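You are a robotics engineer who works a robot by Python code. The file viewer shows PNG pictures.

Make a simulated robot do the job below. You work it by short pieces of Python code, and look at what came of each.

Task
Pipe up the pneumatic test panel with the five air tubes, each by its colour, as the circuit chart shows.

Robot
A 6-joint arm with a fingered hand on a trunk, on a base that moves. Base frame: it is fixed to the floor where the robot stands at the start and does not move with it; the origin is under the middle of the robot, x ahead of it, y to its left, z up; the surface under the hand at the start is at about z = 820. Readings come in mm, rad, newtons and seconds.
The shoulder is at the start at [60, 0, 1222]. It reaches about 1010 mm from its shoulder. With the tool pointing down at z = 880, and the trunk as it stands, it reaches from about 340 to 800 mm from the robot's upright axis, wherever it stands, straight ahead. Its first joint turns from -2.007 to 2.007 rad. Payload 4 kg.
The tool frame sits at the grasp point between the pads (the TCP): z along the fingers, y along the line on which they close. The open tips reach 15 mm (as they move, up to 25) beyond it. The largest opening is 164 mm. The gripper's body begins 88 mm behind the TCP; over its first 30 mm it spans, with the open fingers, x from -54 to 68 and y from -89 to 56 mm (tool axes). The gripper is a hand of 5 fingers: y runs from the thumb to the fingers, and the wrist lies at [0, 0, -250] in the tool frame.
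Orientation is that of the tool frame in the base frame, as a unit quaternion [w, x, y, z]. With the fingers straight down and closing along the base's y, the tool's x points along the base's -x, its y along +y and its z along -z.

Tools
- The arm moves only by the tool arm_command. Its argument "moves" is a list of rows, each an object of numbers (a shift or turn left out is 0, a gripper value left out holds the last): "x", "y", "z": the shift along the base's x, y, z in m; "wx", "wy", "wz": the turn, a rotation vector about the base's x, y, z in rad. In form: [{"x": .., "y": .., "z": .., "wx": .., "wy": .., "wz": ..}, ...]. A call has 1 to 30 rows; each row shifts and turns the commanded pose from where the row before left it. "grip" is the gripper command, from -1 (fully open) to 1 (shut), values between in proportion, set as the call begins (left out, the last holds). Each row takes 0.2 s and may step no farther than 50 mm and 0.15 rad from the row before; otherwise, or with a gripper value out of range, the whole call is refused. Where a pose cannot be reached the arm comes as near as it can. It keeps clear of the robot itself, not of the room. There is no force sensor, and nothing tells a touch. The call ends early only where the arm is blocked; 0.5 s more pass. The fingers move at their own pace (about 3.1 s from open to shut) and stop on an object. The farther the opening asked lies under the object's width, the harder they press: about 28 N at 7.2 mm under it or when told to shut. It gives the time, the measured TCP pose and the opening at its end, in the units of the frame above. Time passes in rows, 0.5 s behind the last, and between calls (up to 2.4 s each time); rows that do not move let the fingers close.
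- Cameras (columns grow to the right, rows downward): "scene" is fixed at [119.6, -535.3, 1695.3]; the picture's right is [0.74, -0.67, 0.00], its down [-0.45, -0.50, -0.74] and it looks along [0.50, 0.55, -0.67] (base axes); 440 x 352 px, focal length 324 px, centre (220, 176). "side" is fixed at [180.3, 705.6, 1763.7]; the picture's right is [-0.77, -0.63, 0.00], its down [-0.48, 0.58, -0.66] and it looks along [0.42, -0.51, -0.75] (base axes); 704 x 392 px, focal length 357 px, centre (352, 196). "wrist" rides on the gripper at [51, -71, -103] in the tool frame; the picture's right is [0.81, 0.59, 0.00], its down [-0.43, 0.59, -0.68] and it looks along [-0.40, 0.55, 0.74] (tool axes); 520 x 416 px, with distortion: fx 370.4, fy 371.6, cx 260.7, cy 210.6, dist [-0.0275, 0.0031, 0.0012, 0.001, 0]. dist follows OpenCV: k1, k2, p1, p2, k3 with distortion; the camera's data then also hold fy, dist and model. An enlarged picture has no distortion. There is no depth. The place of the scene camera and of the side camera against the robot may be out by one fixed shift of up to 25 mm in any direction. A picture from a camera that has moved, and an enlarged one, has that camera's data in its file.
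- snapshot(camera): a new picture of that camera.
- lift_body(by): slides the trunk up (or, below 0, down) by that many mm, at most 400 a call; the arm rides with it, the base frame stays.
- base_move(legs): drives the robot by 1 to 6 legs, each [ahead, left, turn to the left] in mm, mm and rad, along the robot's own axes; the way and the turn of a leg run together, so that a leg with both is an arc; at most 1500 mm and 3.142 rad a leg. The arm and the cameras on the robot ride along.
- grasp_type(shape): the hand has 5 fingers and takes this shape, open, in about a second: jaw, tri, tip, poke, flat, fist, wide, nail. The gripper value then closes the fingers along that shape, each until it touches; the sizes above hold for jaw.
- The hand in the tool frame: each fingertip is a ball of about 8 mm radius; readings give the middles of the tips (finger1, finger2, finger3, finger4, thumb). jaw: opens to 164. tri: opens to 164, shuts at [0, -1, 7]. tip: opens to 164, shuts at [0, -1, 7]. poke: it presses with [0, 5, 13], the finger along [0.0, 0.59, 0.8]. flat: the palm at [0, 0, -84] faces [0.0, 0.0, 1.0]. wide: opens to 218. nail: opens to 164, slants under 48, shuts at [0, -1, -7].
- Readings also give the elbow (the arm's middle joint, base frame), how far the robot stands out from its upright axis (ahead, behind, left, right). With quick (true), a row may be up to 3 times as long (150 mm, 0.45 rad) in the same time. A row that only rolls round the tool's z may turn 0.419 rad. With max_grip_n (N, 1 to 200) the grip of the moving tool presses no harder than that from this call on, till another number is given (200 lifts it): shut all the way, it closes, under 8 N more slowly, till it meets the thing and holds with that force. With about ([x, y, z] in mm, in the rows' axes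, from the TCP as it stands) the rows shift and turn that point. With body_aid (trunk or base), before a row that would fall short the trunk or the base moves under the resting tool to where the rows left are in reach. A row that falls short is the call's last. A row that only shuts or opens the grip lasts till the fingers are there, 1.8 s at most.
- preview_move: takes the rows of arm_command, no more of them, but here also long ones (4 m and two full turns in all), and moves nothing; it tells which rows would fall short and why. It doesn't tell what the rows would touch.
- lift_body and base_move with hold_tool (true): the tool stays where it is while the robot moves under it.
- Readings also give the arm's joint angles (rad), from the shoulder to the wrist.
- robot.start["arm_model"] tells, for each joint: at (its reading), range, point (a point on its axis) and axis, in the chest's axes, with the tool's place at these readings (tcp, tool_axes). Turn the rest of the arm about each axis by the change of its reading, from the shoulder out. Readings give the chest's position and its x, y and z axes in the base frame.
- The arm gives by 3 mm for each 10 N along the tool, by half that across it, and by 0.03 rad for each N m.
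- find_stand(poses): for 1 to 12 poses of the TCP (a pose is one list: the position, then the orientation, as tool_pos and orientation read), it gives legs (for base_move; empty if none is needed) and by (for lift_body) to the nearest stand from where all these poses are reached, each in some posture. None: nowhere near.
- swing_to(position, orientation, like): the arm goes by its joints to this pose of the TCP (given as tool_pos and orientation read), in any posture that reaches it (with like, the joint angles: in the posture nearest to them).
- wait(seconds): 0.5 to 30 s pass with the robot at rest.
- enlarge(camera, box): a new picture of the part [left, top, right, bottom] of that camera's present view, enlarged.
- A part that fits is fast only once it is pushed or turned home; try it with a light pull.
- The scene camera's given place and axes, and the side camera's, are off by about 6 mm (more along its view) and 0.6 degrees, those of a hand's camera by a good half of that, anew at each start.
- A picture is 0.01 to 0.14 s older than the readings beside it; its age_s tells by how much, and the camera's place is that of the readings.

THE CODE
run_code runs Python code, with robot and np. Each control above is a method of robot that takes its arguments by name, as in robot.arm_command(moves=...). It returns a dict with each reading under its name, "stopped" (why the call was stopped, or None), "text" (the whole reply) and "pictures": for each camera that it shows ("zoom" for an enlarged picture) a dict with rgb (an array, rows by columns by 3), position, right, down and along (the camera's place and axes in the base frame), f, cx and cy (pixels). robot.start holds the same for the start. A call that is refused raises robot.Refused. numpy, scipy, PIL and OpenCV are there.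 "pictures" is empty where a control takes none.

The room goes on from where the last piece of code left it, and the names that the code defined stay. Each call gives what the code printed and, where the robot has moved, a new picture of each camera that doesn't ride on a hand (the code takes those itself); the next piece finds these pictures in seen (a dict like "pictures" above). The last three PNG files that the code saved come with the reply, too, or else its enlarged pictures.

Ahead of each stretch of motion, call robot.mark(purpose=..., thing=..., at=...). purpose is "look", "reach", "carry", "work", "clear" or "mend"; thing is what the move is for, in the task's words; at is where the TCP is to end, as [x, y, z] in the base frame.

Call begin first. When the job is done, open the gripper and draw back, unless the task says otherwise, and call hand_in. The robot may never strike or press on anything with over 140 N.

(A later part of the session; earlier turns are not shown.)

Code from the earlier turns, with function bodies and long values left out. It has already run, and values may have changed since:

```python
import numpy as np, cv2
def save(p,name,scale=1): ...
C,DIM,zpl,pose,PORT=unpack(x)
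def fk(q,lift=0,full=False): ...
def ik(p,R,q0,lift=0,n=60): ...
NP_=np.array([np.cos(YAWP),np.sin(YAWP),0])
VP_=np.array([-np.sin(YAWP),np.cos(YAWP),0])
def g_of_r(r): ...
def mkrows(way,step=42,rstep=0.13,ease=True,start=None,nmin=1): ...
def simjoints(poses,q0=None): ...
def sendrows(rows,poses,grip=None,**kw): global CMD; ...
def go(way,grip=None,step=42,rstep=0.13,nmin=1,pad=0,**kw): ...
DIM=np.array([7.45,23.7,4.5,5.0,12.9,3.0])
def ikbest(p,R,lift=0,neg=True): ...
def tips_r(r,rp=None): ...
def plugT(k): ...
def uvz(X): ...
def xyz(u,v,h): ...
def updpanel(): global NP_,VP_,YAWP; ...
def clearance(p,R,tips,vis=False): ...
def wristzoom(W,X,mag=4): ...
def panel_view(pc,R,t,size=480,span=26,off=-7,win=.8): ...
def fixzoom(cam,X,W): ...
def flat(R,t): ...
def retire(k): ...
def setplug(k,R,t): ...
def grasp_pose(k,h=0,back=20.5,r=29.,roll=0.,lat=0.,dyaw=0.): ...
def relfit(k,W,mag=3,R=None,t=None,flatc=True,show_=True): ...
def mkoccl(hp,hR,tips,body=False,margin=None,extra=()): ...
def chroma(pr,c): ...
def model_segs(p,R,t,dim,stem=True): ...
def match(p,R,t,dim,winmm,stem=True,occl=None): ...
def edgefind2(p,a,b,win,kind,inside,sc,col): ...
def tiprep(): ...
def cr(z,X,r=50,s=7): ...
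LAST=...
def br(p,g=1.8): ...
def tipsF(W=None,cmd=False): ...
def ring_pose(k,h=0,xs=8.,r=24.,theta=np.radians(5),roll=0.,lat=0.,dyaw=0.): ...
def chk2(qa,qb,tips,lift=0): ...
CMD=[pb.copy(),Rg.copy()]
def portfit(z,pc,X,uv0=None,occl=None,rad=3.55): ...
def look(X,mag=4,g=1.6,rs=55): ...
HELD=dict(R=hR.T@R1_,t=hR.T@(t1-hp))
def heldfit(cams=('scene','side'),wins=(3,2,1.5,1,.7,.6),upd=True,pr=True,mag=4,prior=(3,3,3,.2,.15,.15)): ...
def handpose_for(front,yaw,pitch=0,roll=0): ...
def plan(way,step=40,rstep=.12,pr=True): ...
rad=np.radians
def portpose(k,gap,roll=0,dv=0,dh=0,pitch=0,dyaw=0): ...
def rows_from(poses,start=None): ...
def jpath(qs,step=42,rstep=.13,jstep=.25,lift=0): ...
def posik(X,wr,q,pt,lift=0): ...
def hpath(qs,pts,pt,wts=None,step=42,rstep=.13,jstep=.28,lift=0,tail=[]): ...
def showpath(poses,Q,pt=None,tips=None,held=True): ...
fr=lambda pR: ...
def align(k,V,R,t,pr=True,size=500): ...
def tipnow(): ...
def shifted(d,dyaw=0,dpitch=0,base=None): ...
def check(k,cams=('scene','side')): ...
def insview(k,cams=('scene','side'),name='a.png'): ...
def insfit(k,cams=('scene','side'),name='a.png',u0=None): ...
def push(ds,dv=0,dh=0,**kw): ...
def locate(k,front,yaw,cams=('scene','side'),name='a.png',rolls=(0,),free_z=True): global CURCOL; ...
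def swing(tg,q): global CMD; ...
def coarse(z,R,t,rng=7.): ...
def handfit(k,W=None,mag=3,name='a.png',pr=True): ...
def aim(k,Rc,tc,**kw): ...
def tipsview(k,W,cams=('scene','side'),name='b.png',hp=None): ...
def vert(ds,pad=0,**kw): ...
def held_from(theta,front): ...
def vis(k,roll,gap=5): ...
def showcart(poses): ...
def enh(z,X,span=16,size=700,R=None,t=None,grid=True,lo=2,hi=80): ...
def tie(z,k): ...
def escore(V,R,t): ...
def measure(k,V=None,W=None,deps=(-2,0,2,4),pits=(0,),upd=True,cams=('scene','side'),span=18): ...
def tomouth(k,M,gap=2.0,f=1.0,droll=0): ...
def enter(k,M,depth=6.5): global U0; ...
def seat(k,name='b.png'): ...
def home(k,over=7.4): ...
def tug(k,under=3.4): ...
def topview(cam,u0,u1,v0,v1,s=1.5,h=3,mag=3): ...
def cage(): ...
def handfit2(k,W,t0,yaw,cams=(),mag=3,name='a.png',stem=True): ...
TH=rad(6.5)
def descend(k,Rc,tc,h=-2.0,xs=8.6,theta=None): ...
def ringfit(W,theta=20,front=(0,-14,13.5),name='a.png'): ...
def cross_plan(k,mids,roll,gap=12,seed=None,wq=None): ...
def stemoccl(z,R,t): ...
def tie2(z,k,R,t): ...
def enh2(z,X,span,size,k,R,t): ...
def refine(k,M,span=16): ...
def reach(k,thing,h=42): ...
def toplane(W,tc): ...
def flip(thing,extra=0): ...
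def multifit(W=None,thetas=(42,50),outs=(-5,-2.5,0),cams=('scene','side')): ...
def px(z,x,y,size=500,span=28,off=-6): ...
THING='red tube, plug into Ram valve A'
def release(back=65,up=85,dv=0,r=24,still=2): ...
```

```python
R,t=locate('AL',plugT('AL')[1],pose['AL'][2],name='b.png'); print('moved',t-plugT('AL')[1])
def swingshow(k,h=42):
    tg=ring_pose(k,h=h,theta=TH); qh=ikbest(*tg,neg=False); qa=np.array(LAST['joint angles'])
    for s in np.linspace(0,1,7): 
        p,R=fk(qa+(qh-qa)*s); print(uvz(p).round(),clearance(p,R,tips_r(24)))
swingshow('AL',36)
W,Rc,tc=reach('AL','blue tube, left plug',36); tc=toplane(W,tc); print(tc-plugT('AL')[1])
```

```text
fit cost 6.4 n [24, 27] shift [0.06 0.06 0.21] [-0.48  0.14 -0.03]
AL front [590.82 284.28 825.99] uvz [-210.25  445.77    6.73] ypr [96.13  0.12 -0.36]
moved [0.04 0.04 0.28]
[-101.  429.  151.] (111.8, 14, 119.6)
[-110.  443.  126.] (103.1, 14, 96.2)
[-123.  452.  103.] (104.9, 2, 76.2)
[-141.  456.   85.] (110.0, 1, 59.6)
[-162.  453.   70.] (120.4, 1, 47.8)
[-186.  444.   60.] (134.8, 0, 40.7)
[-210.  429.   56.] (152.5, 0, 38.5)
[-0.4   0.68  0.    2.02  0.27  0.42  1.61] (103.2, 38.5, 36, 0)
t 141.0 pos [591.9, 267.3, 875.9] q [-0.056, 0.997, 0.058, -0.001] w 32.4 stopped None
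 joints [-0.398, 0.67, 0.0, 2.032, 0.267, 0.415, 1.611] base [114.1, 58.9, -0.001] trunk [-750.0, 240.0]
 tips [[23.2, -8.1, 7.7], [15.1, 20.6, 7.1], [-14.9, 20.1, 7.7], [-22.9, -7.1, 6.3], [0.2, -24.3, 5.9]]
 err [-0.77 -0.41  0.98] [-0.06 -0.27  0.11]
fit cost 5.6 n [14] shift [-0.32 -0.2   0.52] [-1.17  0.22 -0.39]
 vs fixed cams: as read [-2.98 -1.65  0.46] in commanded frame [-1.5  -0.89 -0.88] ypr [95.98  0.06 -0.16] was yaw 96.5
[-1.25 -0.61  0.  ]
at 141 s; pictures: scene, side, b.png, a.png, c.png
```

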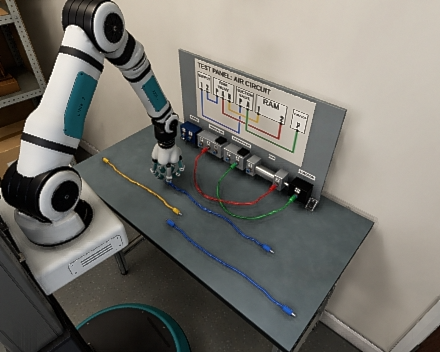

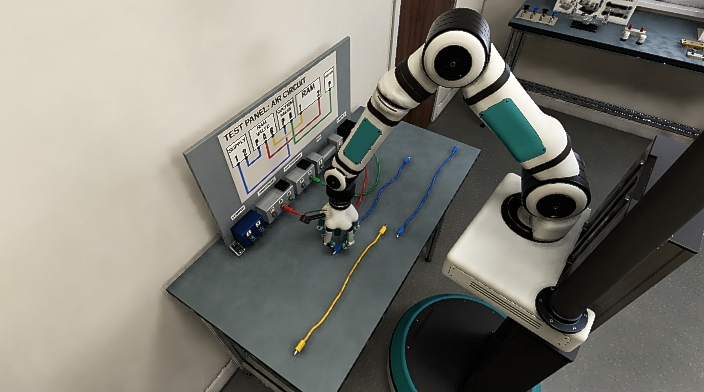

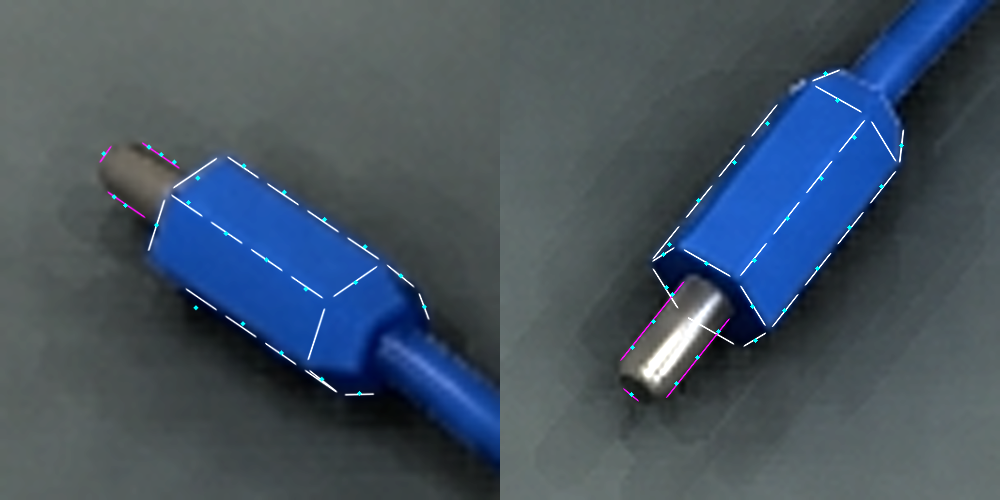

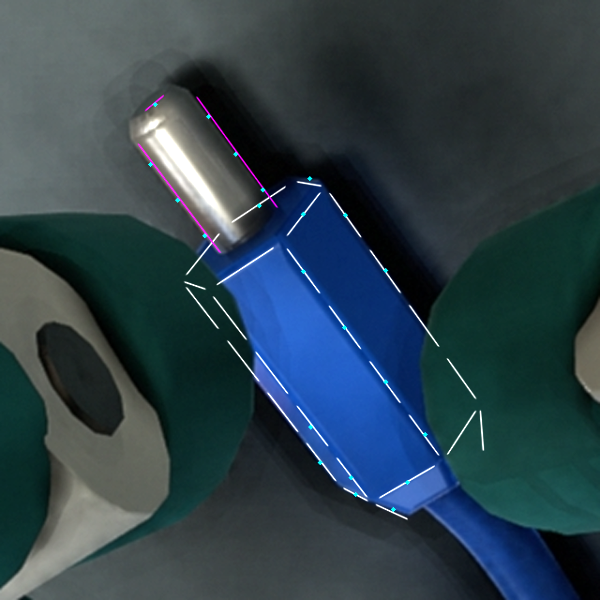

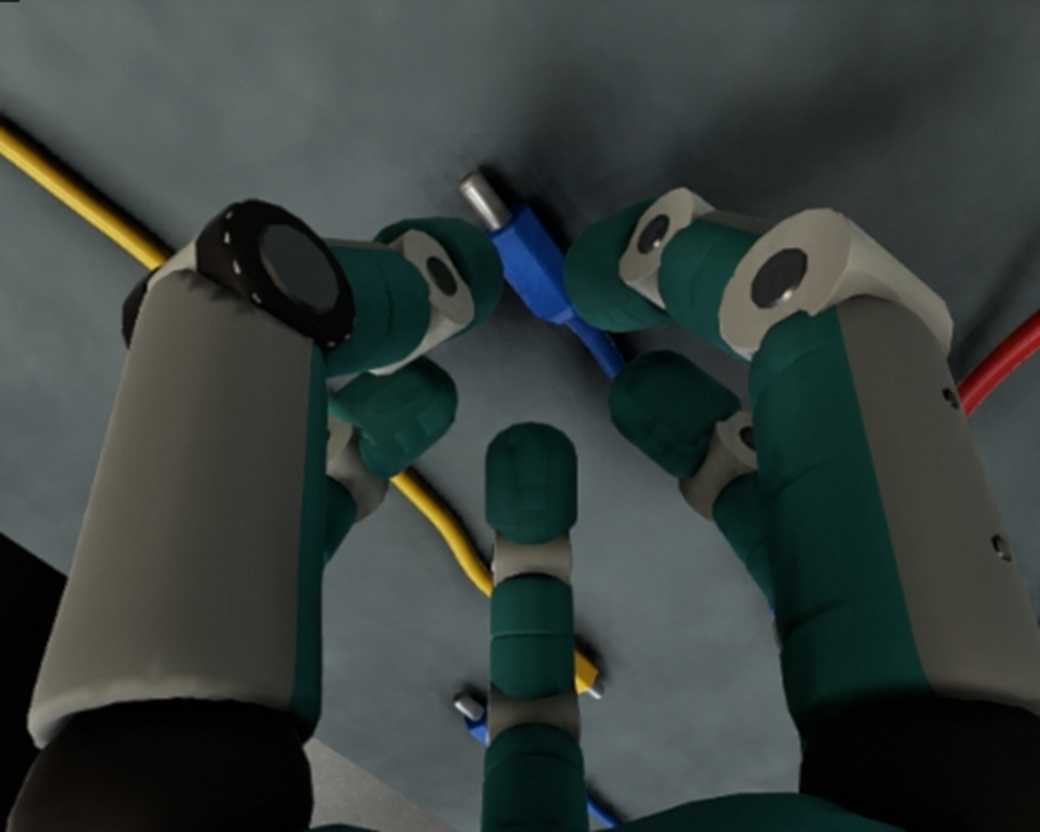

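```python
TH=rad(5.3)
W=descend('AL',Rc,tc,h=-2.0,xs=8.0)
```

```text
t 142.4 pos [591.1, 268.5, 839.8] q [-0.049, 0.997, 0.053, -0.002] w 33.1 stopped None
 joints [-0.407, 0.763, 0.0, 2.0, 0.276, 0.358, 1.613] base [114.1, 59.0, -0.001] trunk [-750.0, 240.0]
 tips [[23.2, -8.1, 7.7], [15.1, 20.6, 7.1], [-14.9, 20.1, 7.7], [-22.9, -7.1, 6.3], [0.2, -24.3, 5.9]]
 err [-0.15  1.33  3.27] [ 0.33 -0.03  0.1 ]
at 143 s; pictures: scene, side, b.png, c.png
```

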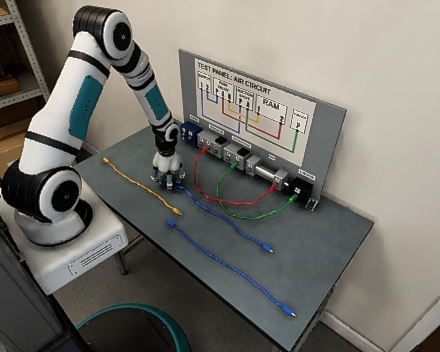

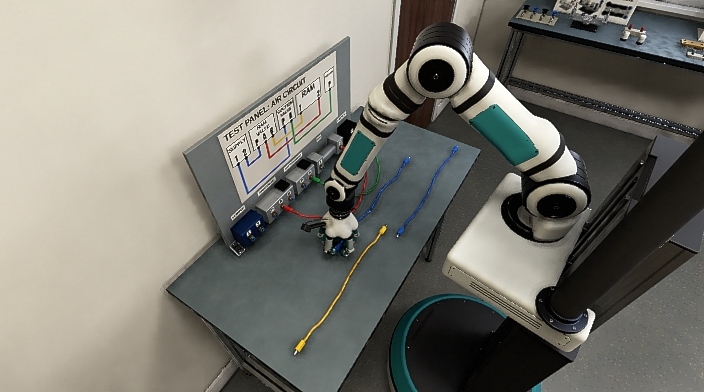

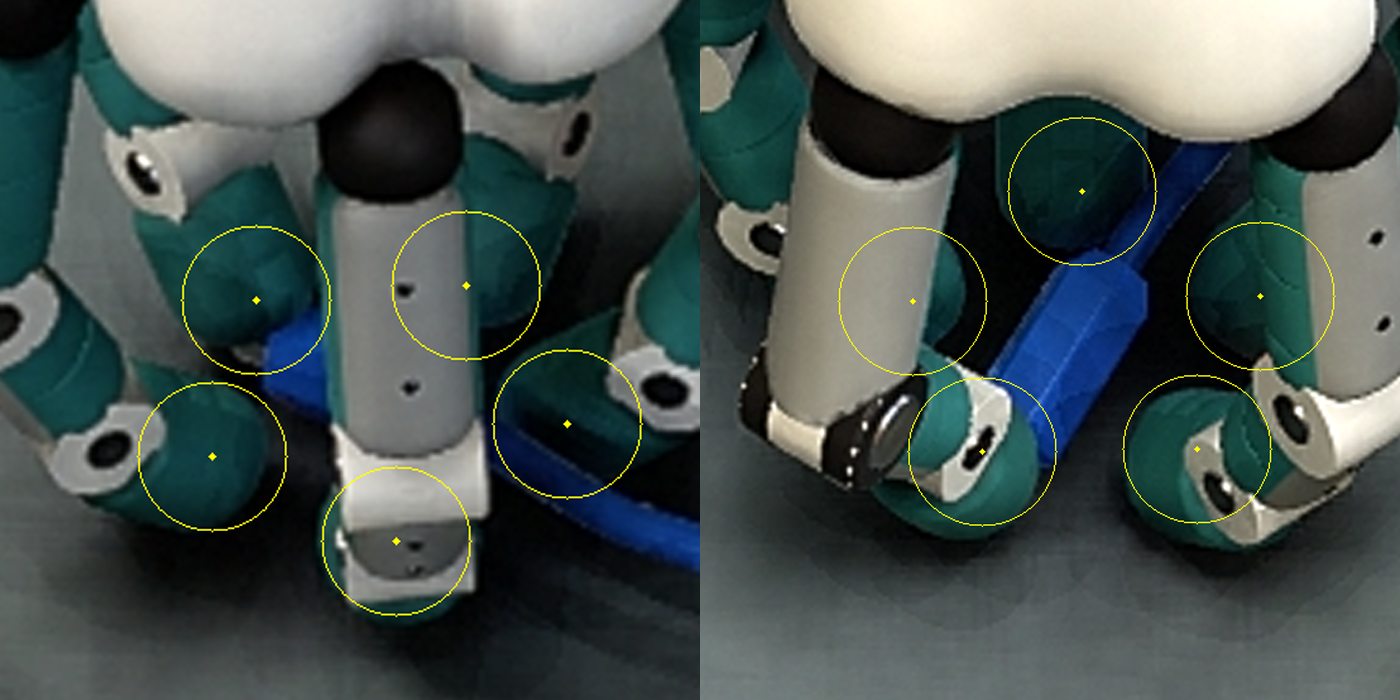

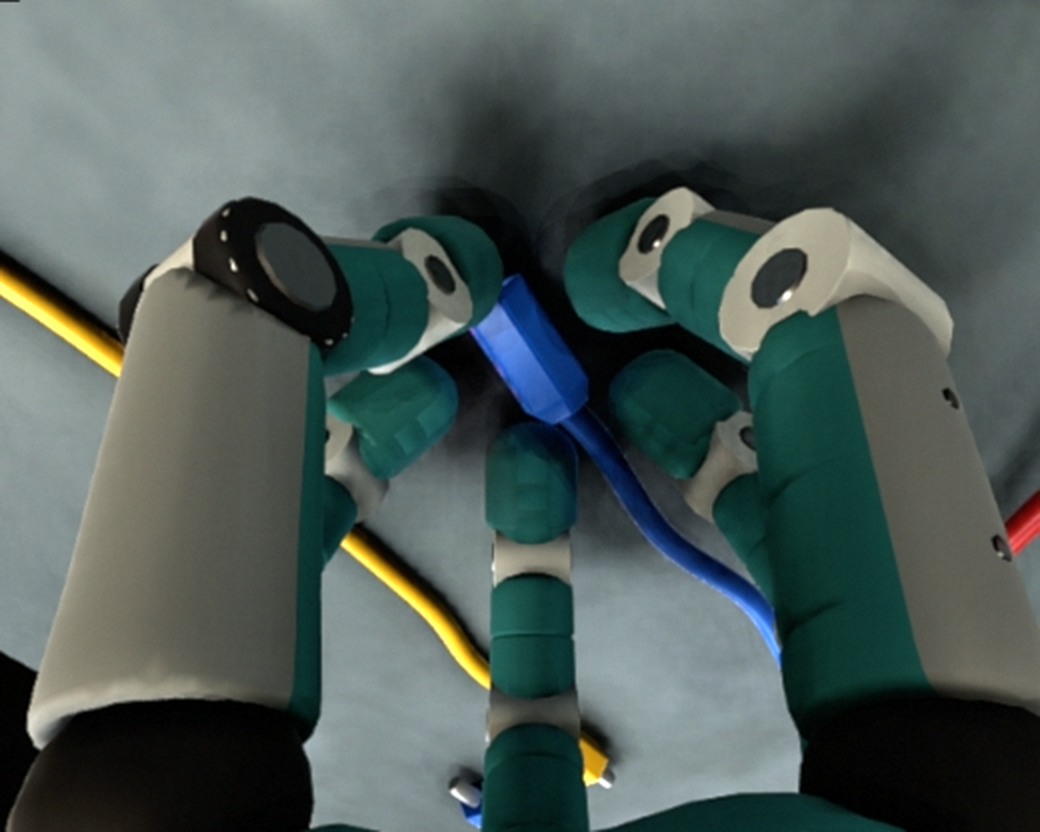

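```python
def grasp(thing,k):
    W=cage(); T=np.array(LAST['fingertips'])
    if T[4,1]<-22.7 and max(abs(T[0,0]),abs(T[3,0]))<15.5: return flip(thing,1.0)
    print('CAGE NOT AS USUAL'); tipsview(k,W); save(br(W,1.5),'c.png',2); return W
W=grasp('blue tube, left plug','AL')
```

```text
t 144.0 pos [591.3, 267.6, 838.0] q [-0.049, 0.997, 0.053, -0.002] w 24.1 stopped None
 joints [-0.405, 0.764, 0.0, 2.0, 0.278, 0.358, 1.613] base [114.1, 58.9, -0.001] trunk [-750.0, 240.0]
 tips [[12.9, -4.0, 7.0], [9.5, 12.2, 6.9], [-10.1, 12.3, 7.0], [-13.0, -3.4, 7.1], [-0.4, -25.3, 5.6]]
 err [0.05 0.43 1.47] [ 0.33 -0.03  0.1 ]
t 145.5 pos [591.0, 267.6, 846.8] q [-0.045, 0.997, 0.054, -0.005] w 23.7 stopped None
 joints [-0.408, 0.744, 0.0, 2.004, 0.244, 0.38, 1.648] base [114.1, 58.9, -0.001] trunk [-750.0, 240.0]
 tips [[12.9, -4.0, 7.0], [9.5, 12.2, 6.9], [-10.1, 12.3, 7.0], [-13.0, -3.4, 7.1], [0.1, -24.6, 6.2]]
 err [-0.25  0.43  0.27] [-0.15  0.28  0.23]
t 146.6 pos [591.7, 268.2, 853.1] q [-0.045, 0.997, 0.054, -0.005] w 22.0 stopped None
 joints [-0.408, 0.73, 0.0, 2.005, 0.237, 0.393, 1.656] base [114.1, 58.9, -0.001] trunk [-750.0, 240.0]
 tips [[11.2, -5.7, 5.4], [8.3, 6.0, 3.6], [-7.9, 5.4, 3.7], [-10.2, -5.0, 6.2], [0.3, -11.2, -0.7]]
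 err [0.45 1.03 0.57] [-0.15  0.28  0.23]
fit cost 5.0 n [11, 0, 8] shift [-0.83 -0.16  0.83] [-3.89  0.7  -2.55]
in hand: front [  0.53 -14.24  22.42] axis [ 0.04 -0.66  0.75] theta_rel 48.5 tip moved [ 1.41  0.17 -1.  ]
tip [-211.2   454.26    4.16]
at 147 s; pictures: scene, side, a.png, c.png
```

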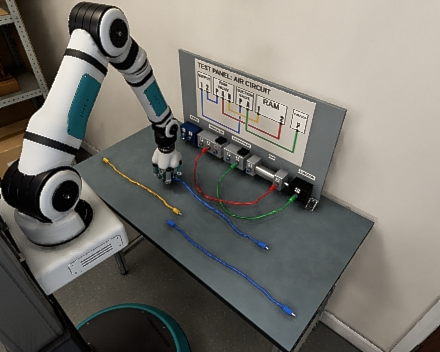

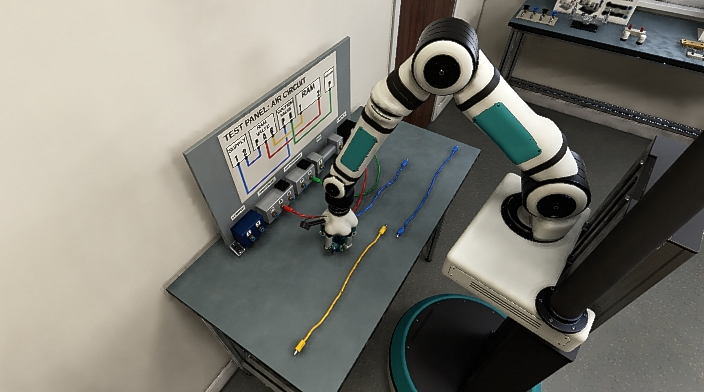

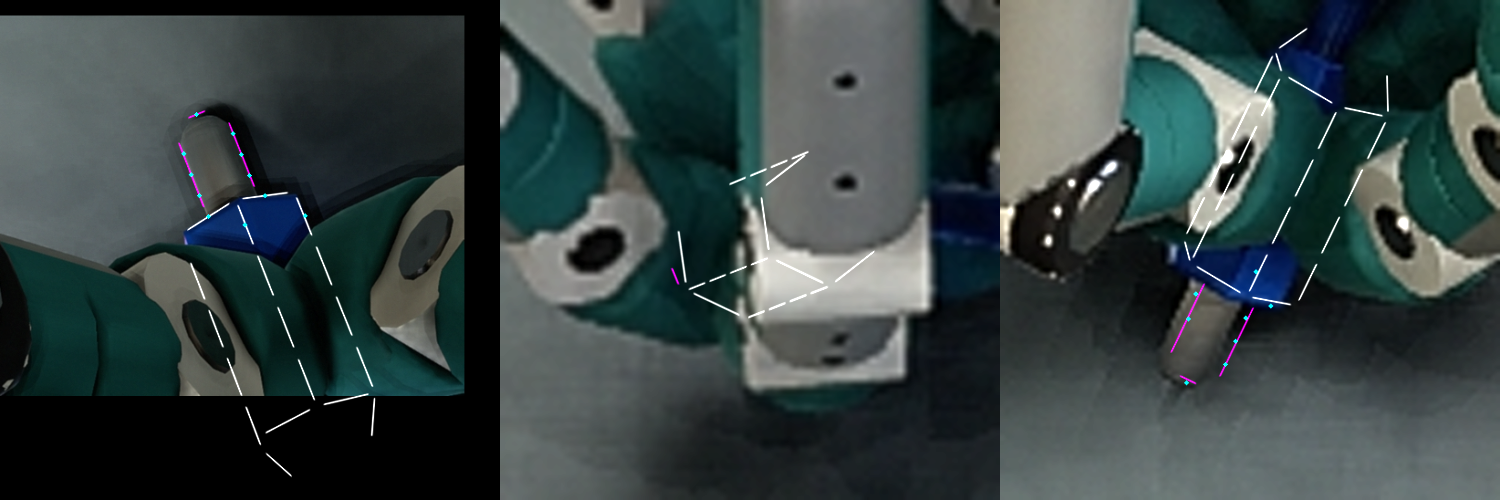

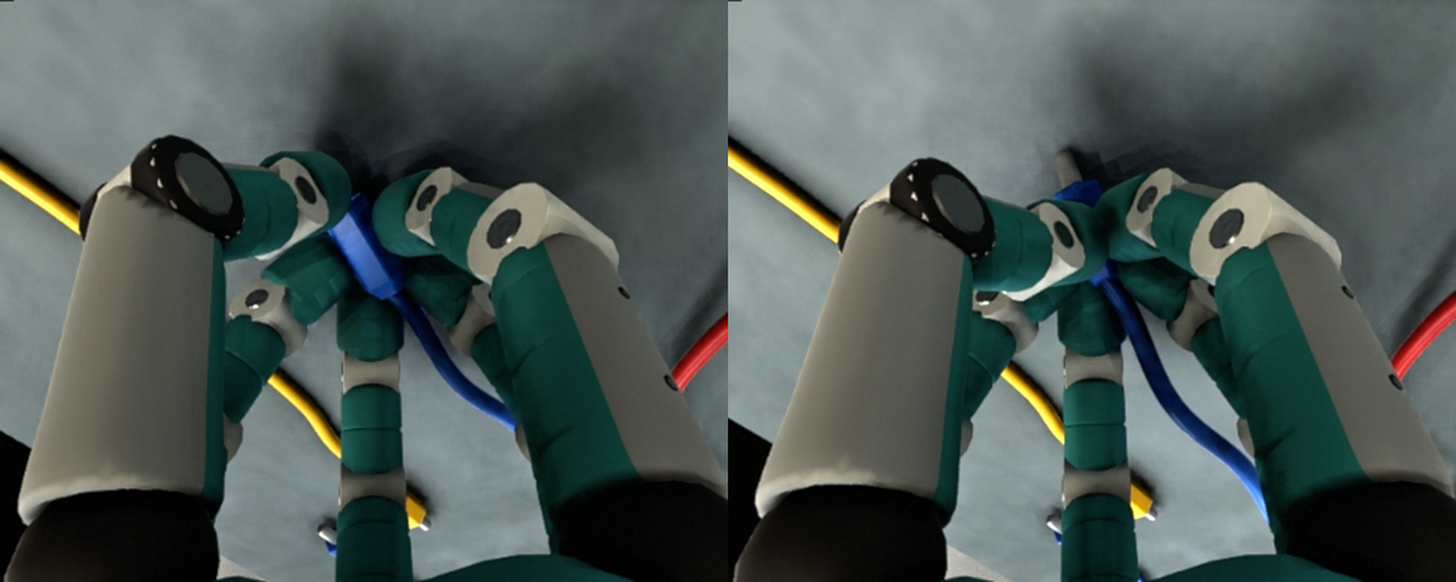

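```python
HELD.update(held_from(rad(49),[-.5,-13.5,24]))
print(vis('S2',0),vis('S2',rad(3)))
rows,poses=cross_plan('S2',[xyz(-208,505,72),xyz(-150,540,78)],rad(1))
```

```text
[(1, 0), (7, 2)] [(2, 0), (7, 2)]
[-212.  444.   29.] [96. 44.] [0.22 0.42 1.67] (160.9, 0, 38.1)
[-211.  465.   57.] [89. 42.] [0.23 0.38 1.79] (170.1, 0, 64.9)
[-209.  491.   68.] [81. 40.] [0.24 0.3  1.92] (177.6, 0, 75.1)
[-208.  506.   72.] [73. 37.] [0.26 0.22 2.05] (183.0, 0, 78.5)
[-201.  517.   74.] [66. 34.] [0.28 0.14 2.16] (182.9, 1, 79.7)
[-190.  526.   76.] [60. 31.] [0.3  0.07 2.26] (175.5, 1, 79.9)
[-178.  534.   77.] [54. 27.] [0.32 0.   2.37] (166.4, 1, 79.5)
[-164.  539.   78.] [48. 24.] [ 0.34 -0.07  2.46] (157.2, 1, 78.7)
[-152.  540.   78.] [43. 20.] [ 0.36 -0.14  2.55] (149.0, 1, 77.7)
[-141.  539.   78.] [37. 17.] [ 0.39 -0.21  2.65] (141.9, 1, 76.3)
[-129.  536.   77.] [32. 14.] [ 0.41 -0.28  2.73] (133.5, 1, 74.4)
[-115.  533.   76.] [26. 11.] [ 0.45 -0.35  2.81] (121.5, 2, 71.7)
[-98. 528.  75.] [21.  8.] [ 0.49 -0.42  2.88] (106.4, 2, 68.3)
[-75. 524.  72.] [15.  4.] [ 0.54 -0.49  2.93] (85.2, 2, 62.5)
[-41. 523.  63.] [9. 1.] [ 0.69 -0.55  2.89] (52.4, 2, 49.9)
[-25. 525.  55.] [7. 0.] [ 0.78 -0.57  2.83] (35.9, 11, 41.3)
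every row is in reach
fingertips at the last pose, as now bent (base frame): [[747.0, 371.0, 880.0], [739.0, 372.0, 872.0], [737.0, 389.0, 873.0], [74
at 147 s; pictures: scene, side
```

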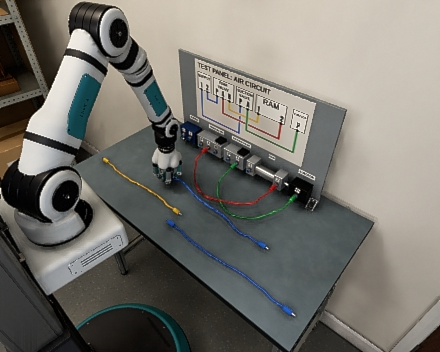

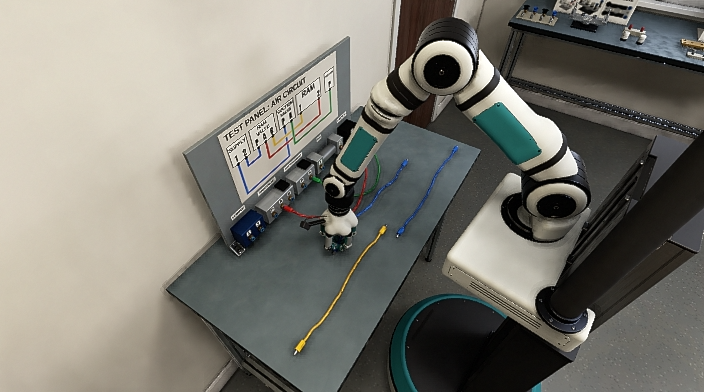

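```python
import io,contextlib
with contextlib.redirect_stdout(io.StringIO()) as f_: rows,poses=cross_plan('S2',[xyz(-208,505,72),xyz(-150,540,78)],rad(-1.5))
print('\n'.join(f_.getvalue().split('\n')[-7:-2])); assert 'every row is in reach' in f_.getvalue()
THING='blue tube, plug into Supply 2'
robot.mark(purpose='carry',thing='blue tube, plug for Supply 2',at=[float(x) for x in poses[-1][0]])
r=sendrows(rows,poses)
M=measure('S2',deps=(-3,-1.5,0,1.5,3)); save(M['W'],'c.png',2); save(topview('scene',-420,30,-260,820,1.4),'b.png')
```

```text
[-96. 528.  75.] [21.  8.] [ 0.56 -0.43  2.79] (105.1, 2, 67.4)
[-74. 524.  72.] [15.  4.] [ 0.63 -0.5   2.83] (84.3, 2, 62.5)
[-41. 523.  62.] [9. 1.] [ 0.77 -0.56  2.79] (52.3, 2, 50.4)
[-25. 525.  55.] [7. 0.] [ 0.86 -0.58  2.74] (36.0, 11, 41.8)
every row is in reach
t 150.4 pos [736.6, 380.5, 878.7] q [-0.3, 0.684, -0.601, 0.285] w 21.7 stopped None
 joints [-0.674, 0.906, 0.0, 1.873, 0.862, -0.579, 2.744] base [114.1, 58.9, -0.001] trunk [-750.0, 240.0]
 tips [[11.2, -5.7, 5.4], [8.3, 6.0, 3.6], [-7.9, 5.4, 3.7], [-10.2, -5.0, 6.2], [-0.8, -10.8, -1.5]]
 err [-2.18 -0.75 -0.98] [-0.19  0.12 -0.15]
  start -3 0 score [24.1  7.5 19.1] d [14.47  2.35  2.31] yaw,pitch -1.0 6.1
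  start -1.5 0 score [24.1  8.  21.1] d [14.3   2.33  2.4 ] yaw,pitch -1.1 5.3
  start 0 0 score [24.   8.1 21.3] d [14.27  2.33  2.41] yaw,pitch -1.2 5.1
  start 1.5 0 score [24.3  7.2 14.4] d [14.02  2.13  2.88] yaw,pitch -1.2 4.9
  start 3 0 score [25.6  7.   7.8] d [12.99  1.36  4.94] yaw,pitch -0.8 4.3
tied [([2.4, -2.8, 0.2], np.float64(0.97), 40), ([-0.0, -0.1, -0.1], np.float64(0.9), 40), ([-0.0, -0.1, 0.0], np.float64(0.94), 40)]
in hand [ -0.55 -12.89  24.88] [ 0.01 -0.59  0.81] theta 54.0
hole-tip (u,v,h) [14.27  2.33  2.41] dyaw -1.2 pitch 5.1
at 150 s; pictures: scene, side, a.png, c.png, b.png
```

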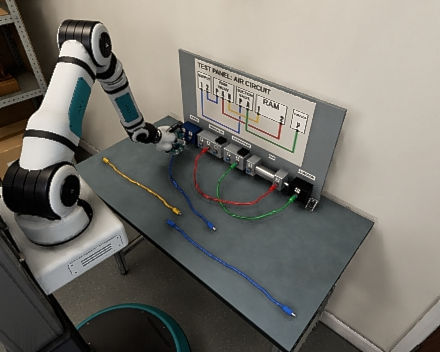

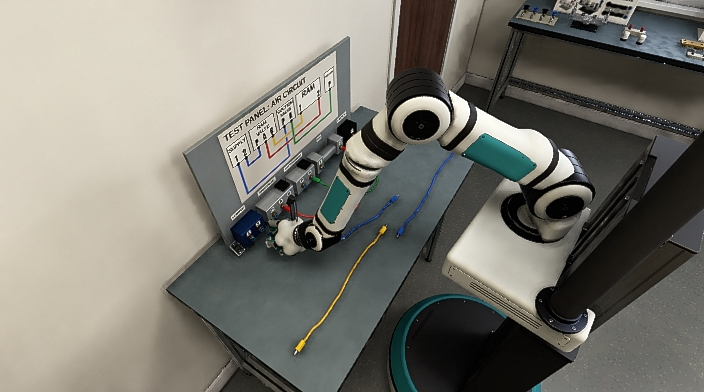

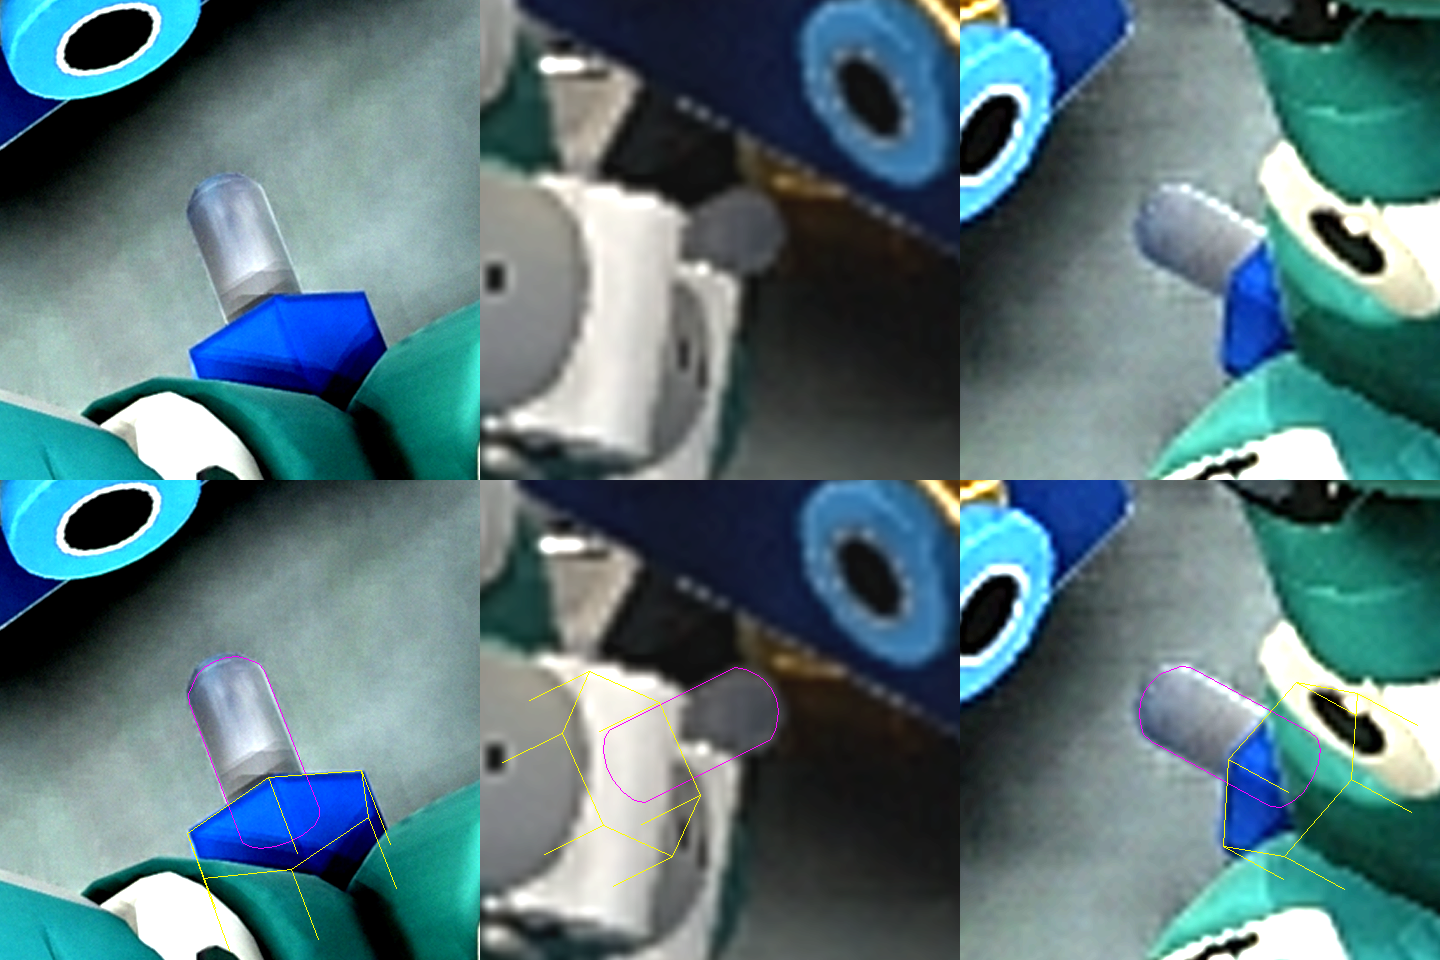

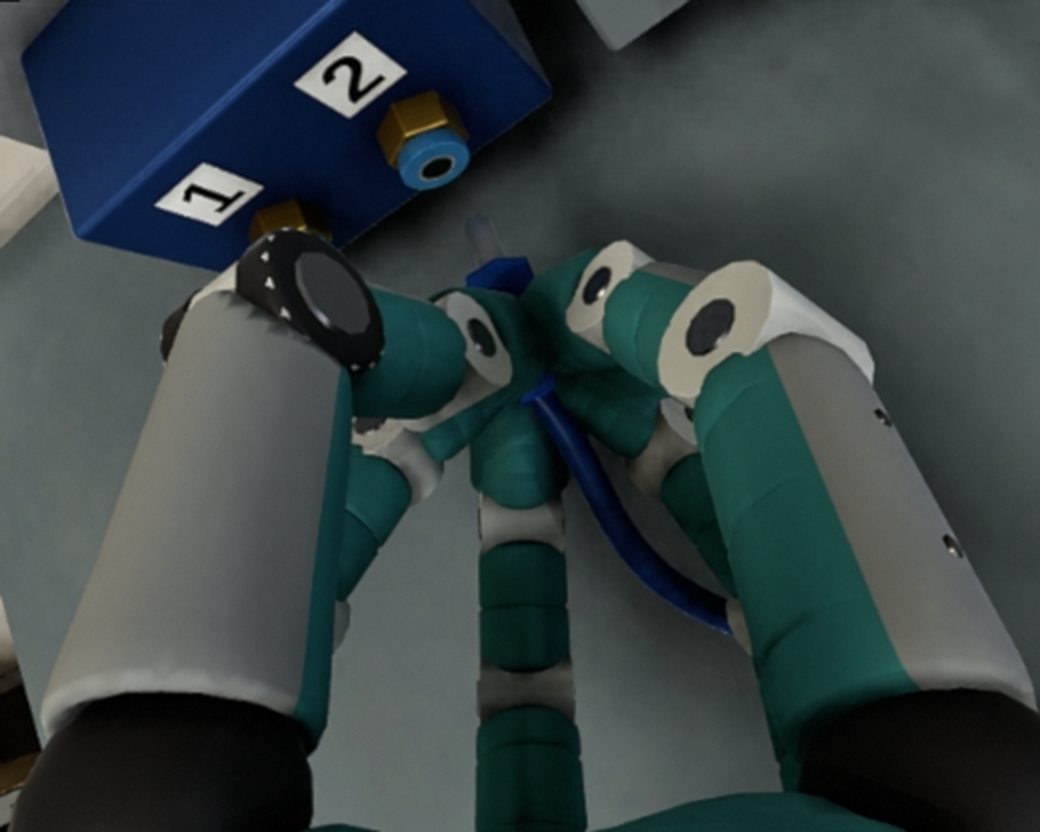

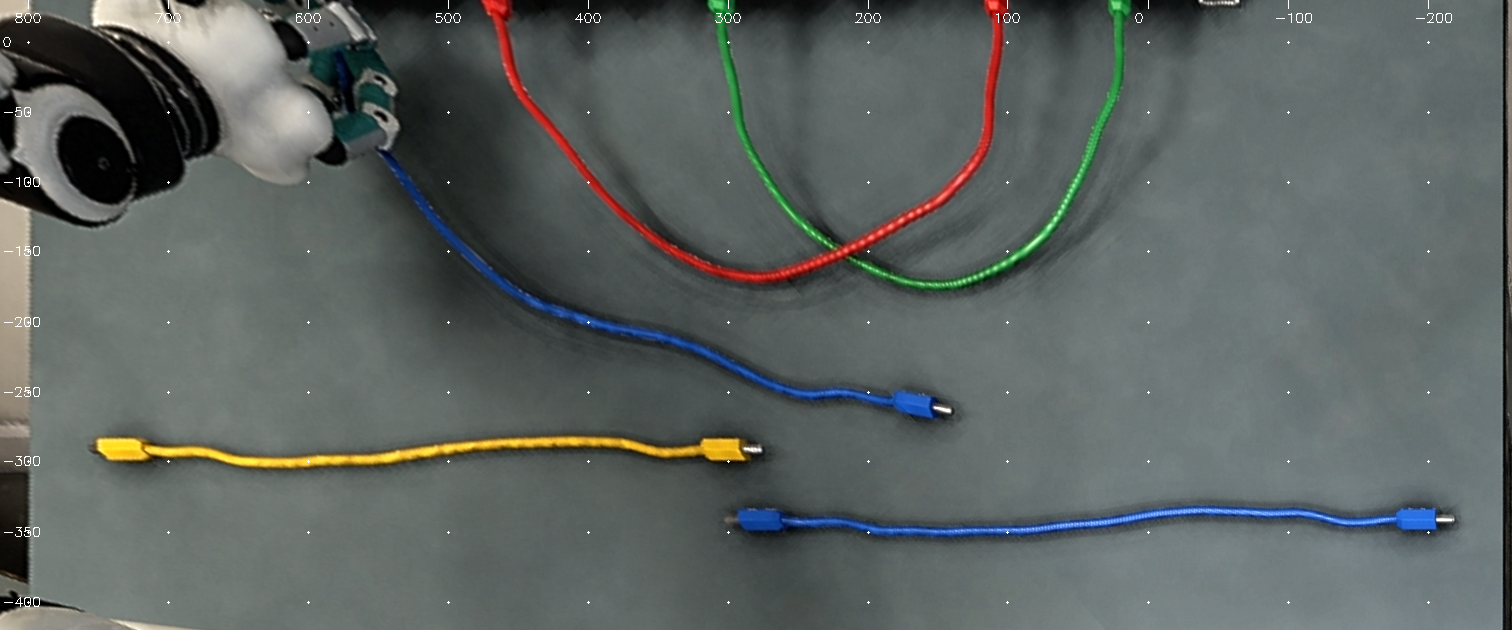

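```python
tg=tomouth('S2',M,f=.85,gap=2.5,droll=rad(-1))
q,e=ik(*tg,LAST['joint angles']); assert abs(q[6])<2.93
robot.mark(purpose='carry',thing='blue tube, plug for Supply 2',at=[float(x) for x in tg[0]])
r=go([tg],nmin=2); M=measure('S2',deps=(-3,-1.5,0,1.5)); M=refine('S2',M)
```

```text
joints [ 0.79 -0.66  2.78] home [ 0.8  -0.63  2.74] retreat [ 0.91 -0.65  2.7 ] clear home (9.3, 2, 39.4) (4.9, 14, 27.9)
t 151.3 pos [749.0, 385.3, 878.3] q [-0.326, 0.68, -0.58, 0.309] w 20.5 stopped None
 joints [-0.674, 0.948, 0.0, 1.852, 0.78, -0.665, 2.793] base [114.1, 58.9, -0.001] trunk [-750.0, 240.0]
 tips [[11.2, -4.4, 5.8], [9.7, 5.5, 5.2], [-7.8, 5.6, 4.5], [-11.1, -5.1, 6.6], [-0.3, -11.3, 0.1]]
 err [-0.81  1.03 -0.73] [0.08 0.03 0.2 ]
  start -3 0 score [26.5 10.1  4.1] d [ 2.61  0.   -3.8 ] yaw,pitch 0.5 0.6
  start -1.5 0 score [26.7  6.  13.6] d [ 1.29 -0.69 -1.81] yaw,pitch 0.2 -0.5
  start 0 0 score [26.5 11.8 19. ] d [ 0.44 -1.23 -0.41] yaw,pitch 0.1 -0.6
  start 1.5 0 score [26.5  9.7 19.6] d [ 0.28 -1.28 -0.29] yaw,pitch 0.1 -1.3
tied [([0.0, -1.4, -0.6], np.float64(1.0), 26), ([0.0, -0.1, -0.1], np.float64(0.94), 39), ([0.0, -0.1, 0.1], np.float64(0.97), 31)]
in hand [ -0.93 -13.23  25.48] [ 0.02 -0.6   0.8 ] theta 52.9
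hole-tip (u,v,h) [ 0.44 -1.23 -0.41] dyaw 0.1 pitch -0.6
  retie [-0.04  0.11  0.02] 0.99 17
refined hole-tip [ 0.21 -1.43 -0.26] dyaw 0.0 pitch -1.6 [26.5  9.5 20.9]
at 151 s; pictures: scene, side, a.png
```

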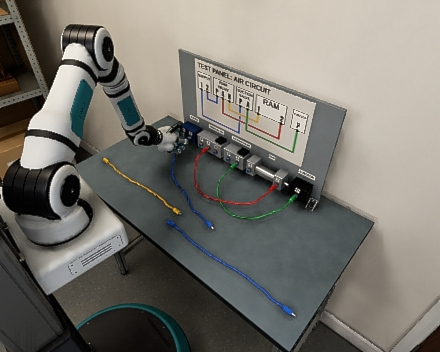

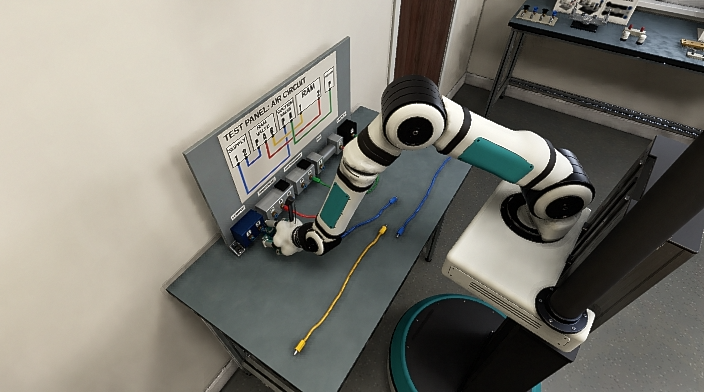

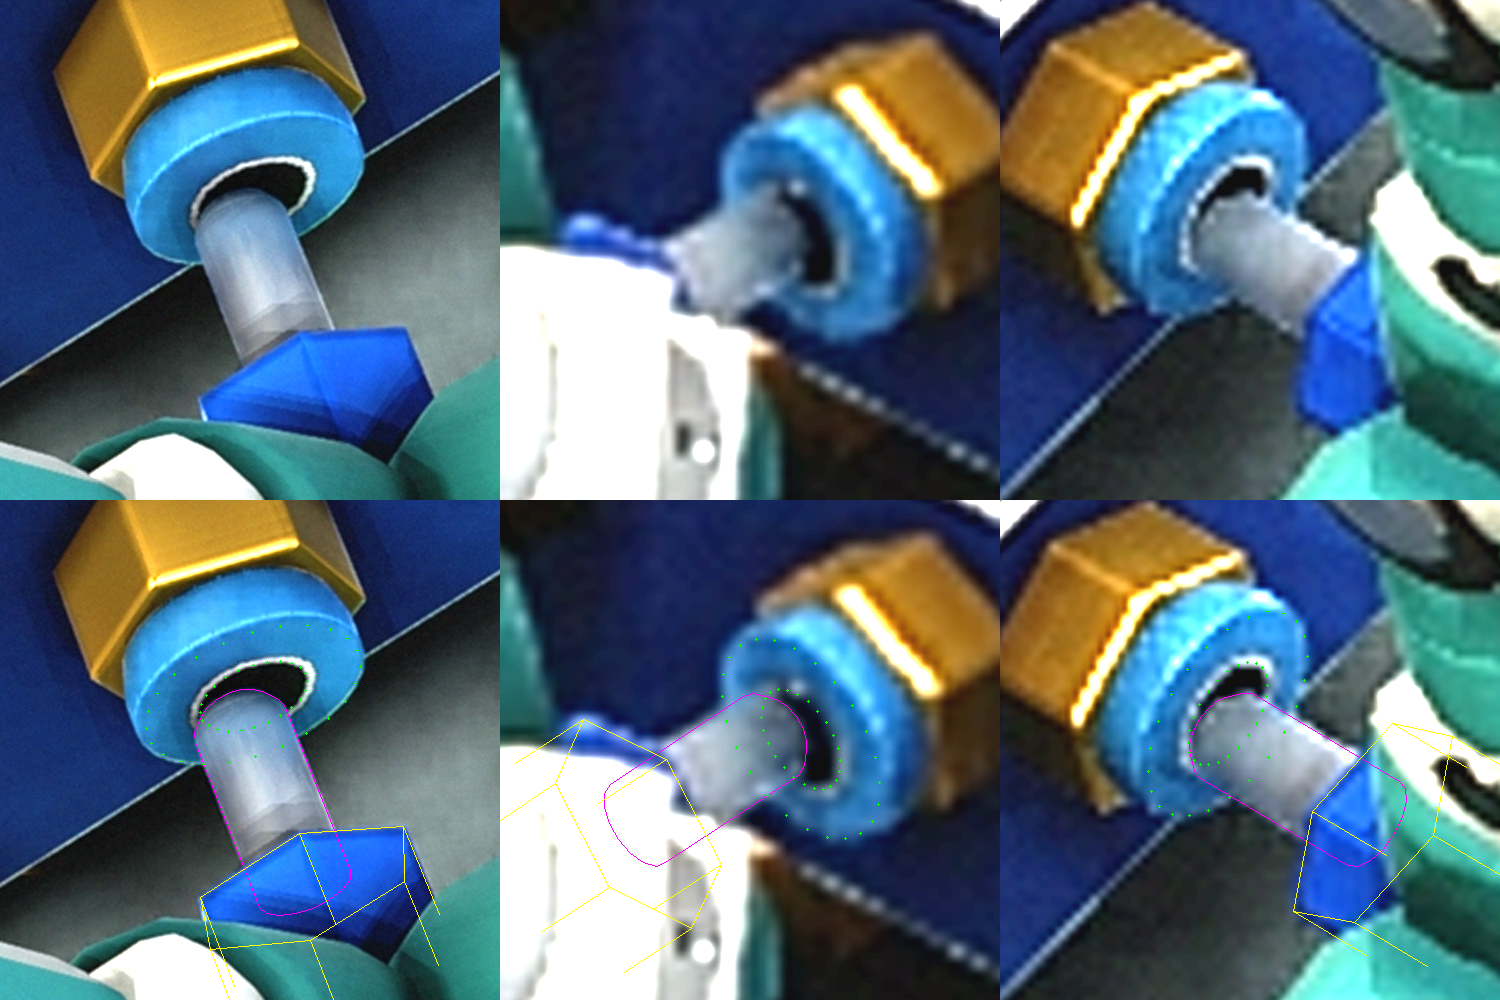

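```python
def enter(k,M,depth=6.5):
    global U0
    d=M['d']; g=d@NP_; lat=d-g*NP_; U0=CMD[0]@NP_+g+DIM[4]
    poses=[shifted(lat+(g-1.0 if g>1 else -.3)*NP_),shifted(d+1.0*NP_),shifted(d+(1.0+depth)/2*NP_),shifted(d+depth*NP_)]
    robot.mark(purpose='work',thing=THING,at=[float(x) for x in shifted(d+DIM[4]*NP_)[0]])
    return sendrows(rows_from(poses),poses)
r=enter('S2',M); W,V=seat('S2')
```

```text
t 152.6 pos [755.0, 383.1, 879.8] q [-0.326, 0.679, -0.58, 0.309] w 18.1 stopped None
 joints [-0.663, 0.949, 0.0, 1.838, 0.777, -0.653, 2.784] base [114.0, 58.9, -0.001] trunk [-750.0, 240.0]
 tips [[11.2, -4.4, 5.8], [9.7, 5.5, 5.2], [-7.8, 5.6, 4.5], [-10.6, -5.0, 7.0], [-1.0, -9.7, -0.2]]
 err [-1.64 -0.54  1.03] [ 0.12 -0.    0.13]
 in hand shift (plug axes) [-0.13 -0.05  0.05] commanded past contact -6.4 yield 1.7
at 153 s; pictures: scene, side, b.png
```

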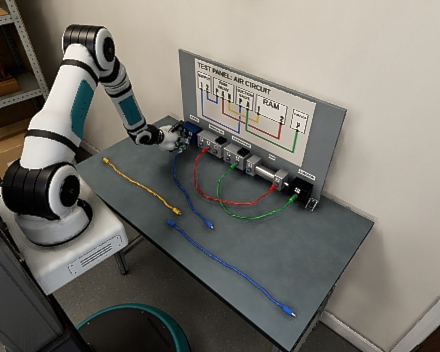

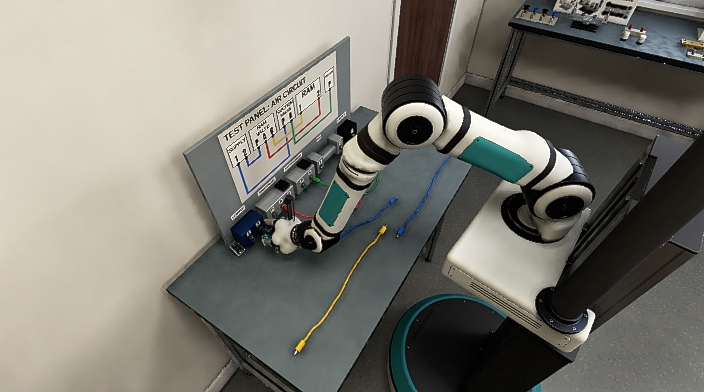

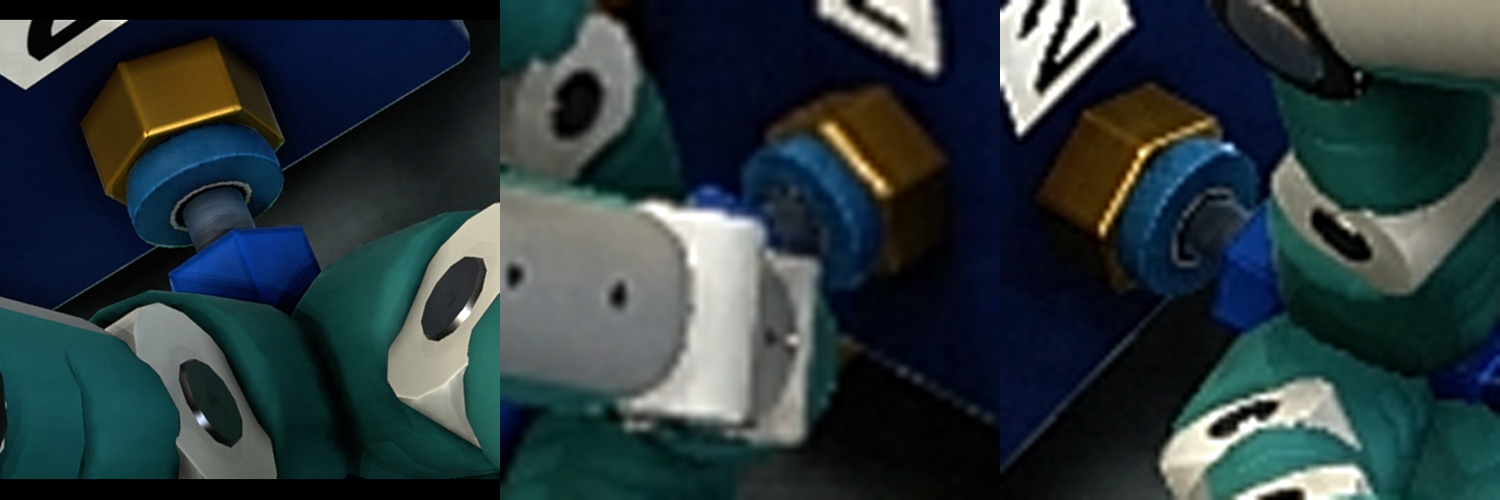

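```python
U0-=1.0
W,V=home('S2')
if (CMD[0]-LAST['tool_pos'])@NP_>4: W,V=tug('S2')
```

```text
t 153.8 pos [763.2, 385.5, 878.6] q [-0.325, 0.68, -0.58, 0.309] w 18.2 stopped None
 joints [-0.654, 0.96, 0.0, 1.81, 0.784, -0.635, 2.765] base [114.0, 58.9, -0.001] trunk [-750.0, 240.0]
 tips [[11.2, -4.4, 5.8], [9.7, 5.5, 5.2], [-7.8, 5.6, 4.5], [-10.2, -4.3, 7.1], [-1.0, -9.7, -0.2]]
 err [-6.15  0.35 -0.17] [0.   0.1  0.16]
 in hand shift (plug axes) [-0.01 -0.33  0.01] commanded past contact 7.4 yield 6.1
t 154.5 pos [762.6, 384.5, 879.5] q [-0.327, 0.679, -0.579, 0.31] w 18.1 stopped None
 joints [-0.66, 0.955, 0.0, 1.824, 0.777, -0.649, 2.78] base [114.4, 59.0, -0.001] trunk [-750.0, 240.0]
 tips [[10.4, -5.1, 5.8], [9.3, 4.9, 5.4], [-7.8, 5.6, 4.5], [-10.8, -4.8, 6.2], [-1.0, -9.7, -0.2]]
 err [3.97 0.62 0.73] [ 0.09 -0.18  0.21]
 in hand shift (plug axes) [-0.   -0.21  0.02] commanded past contact -3.4 yield -4.0
at 155 s; pictures: scene, side, a.png, b.png
```

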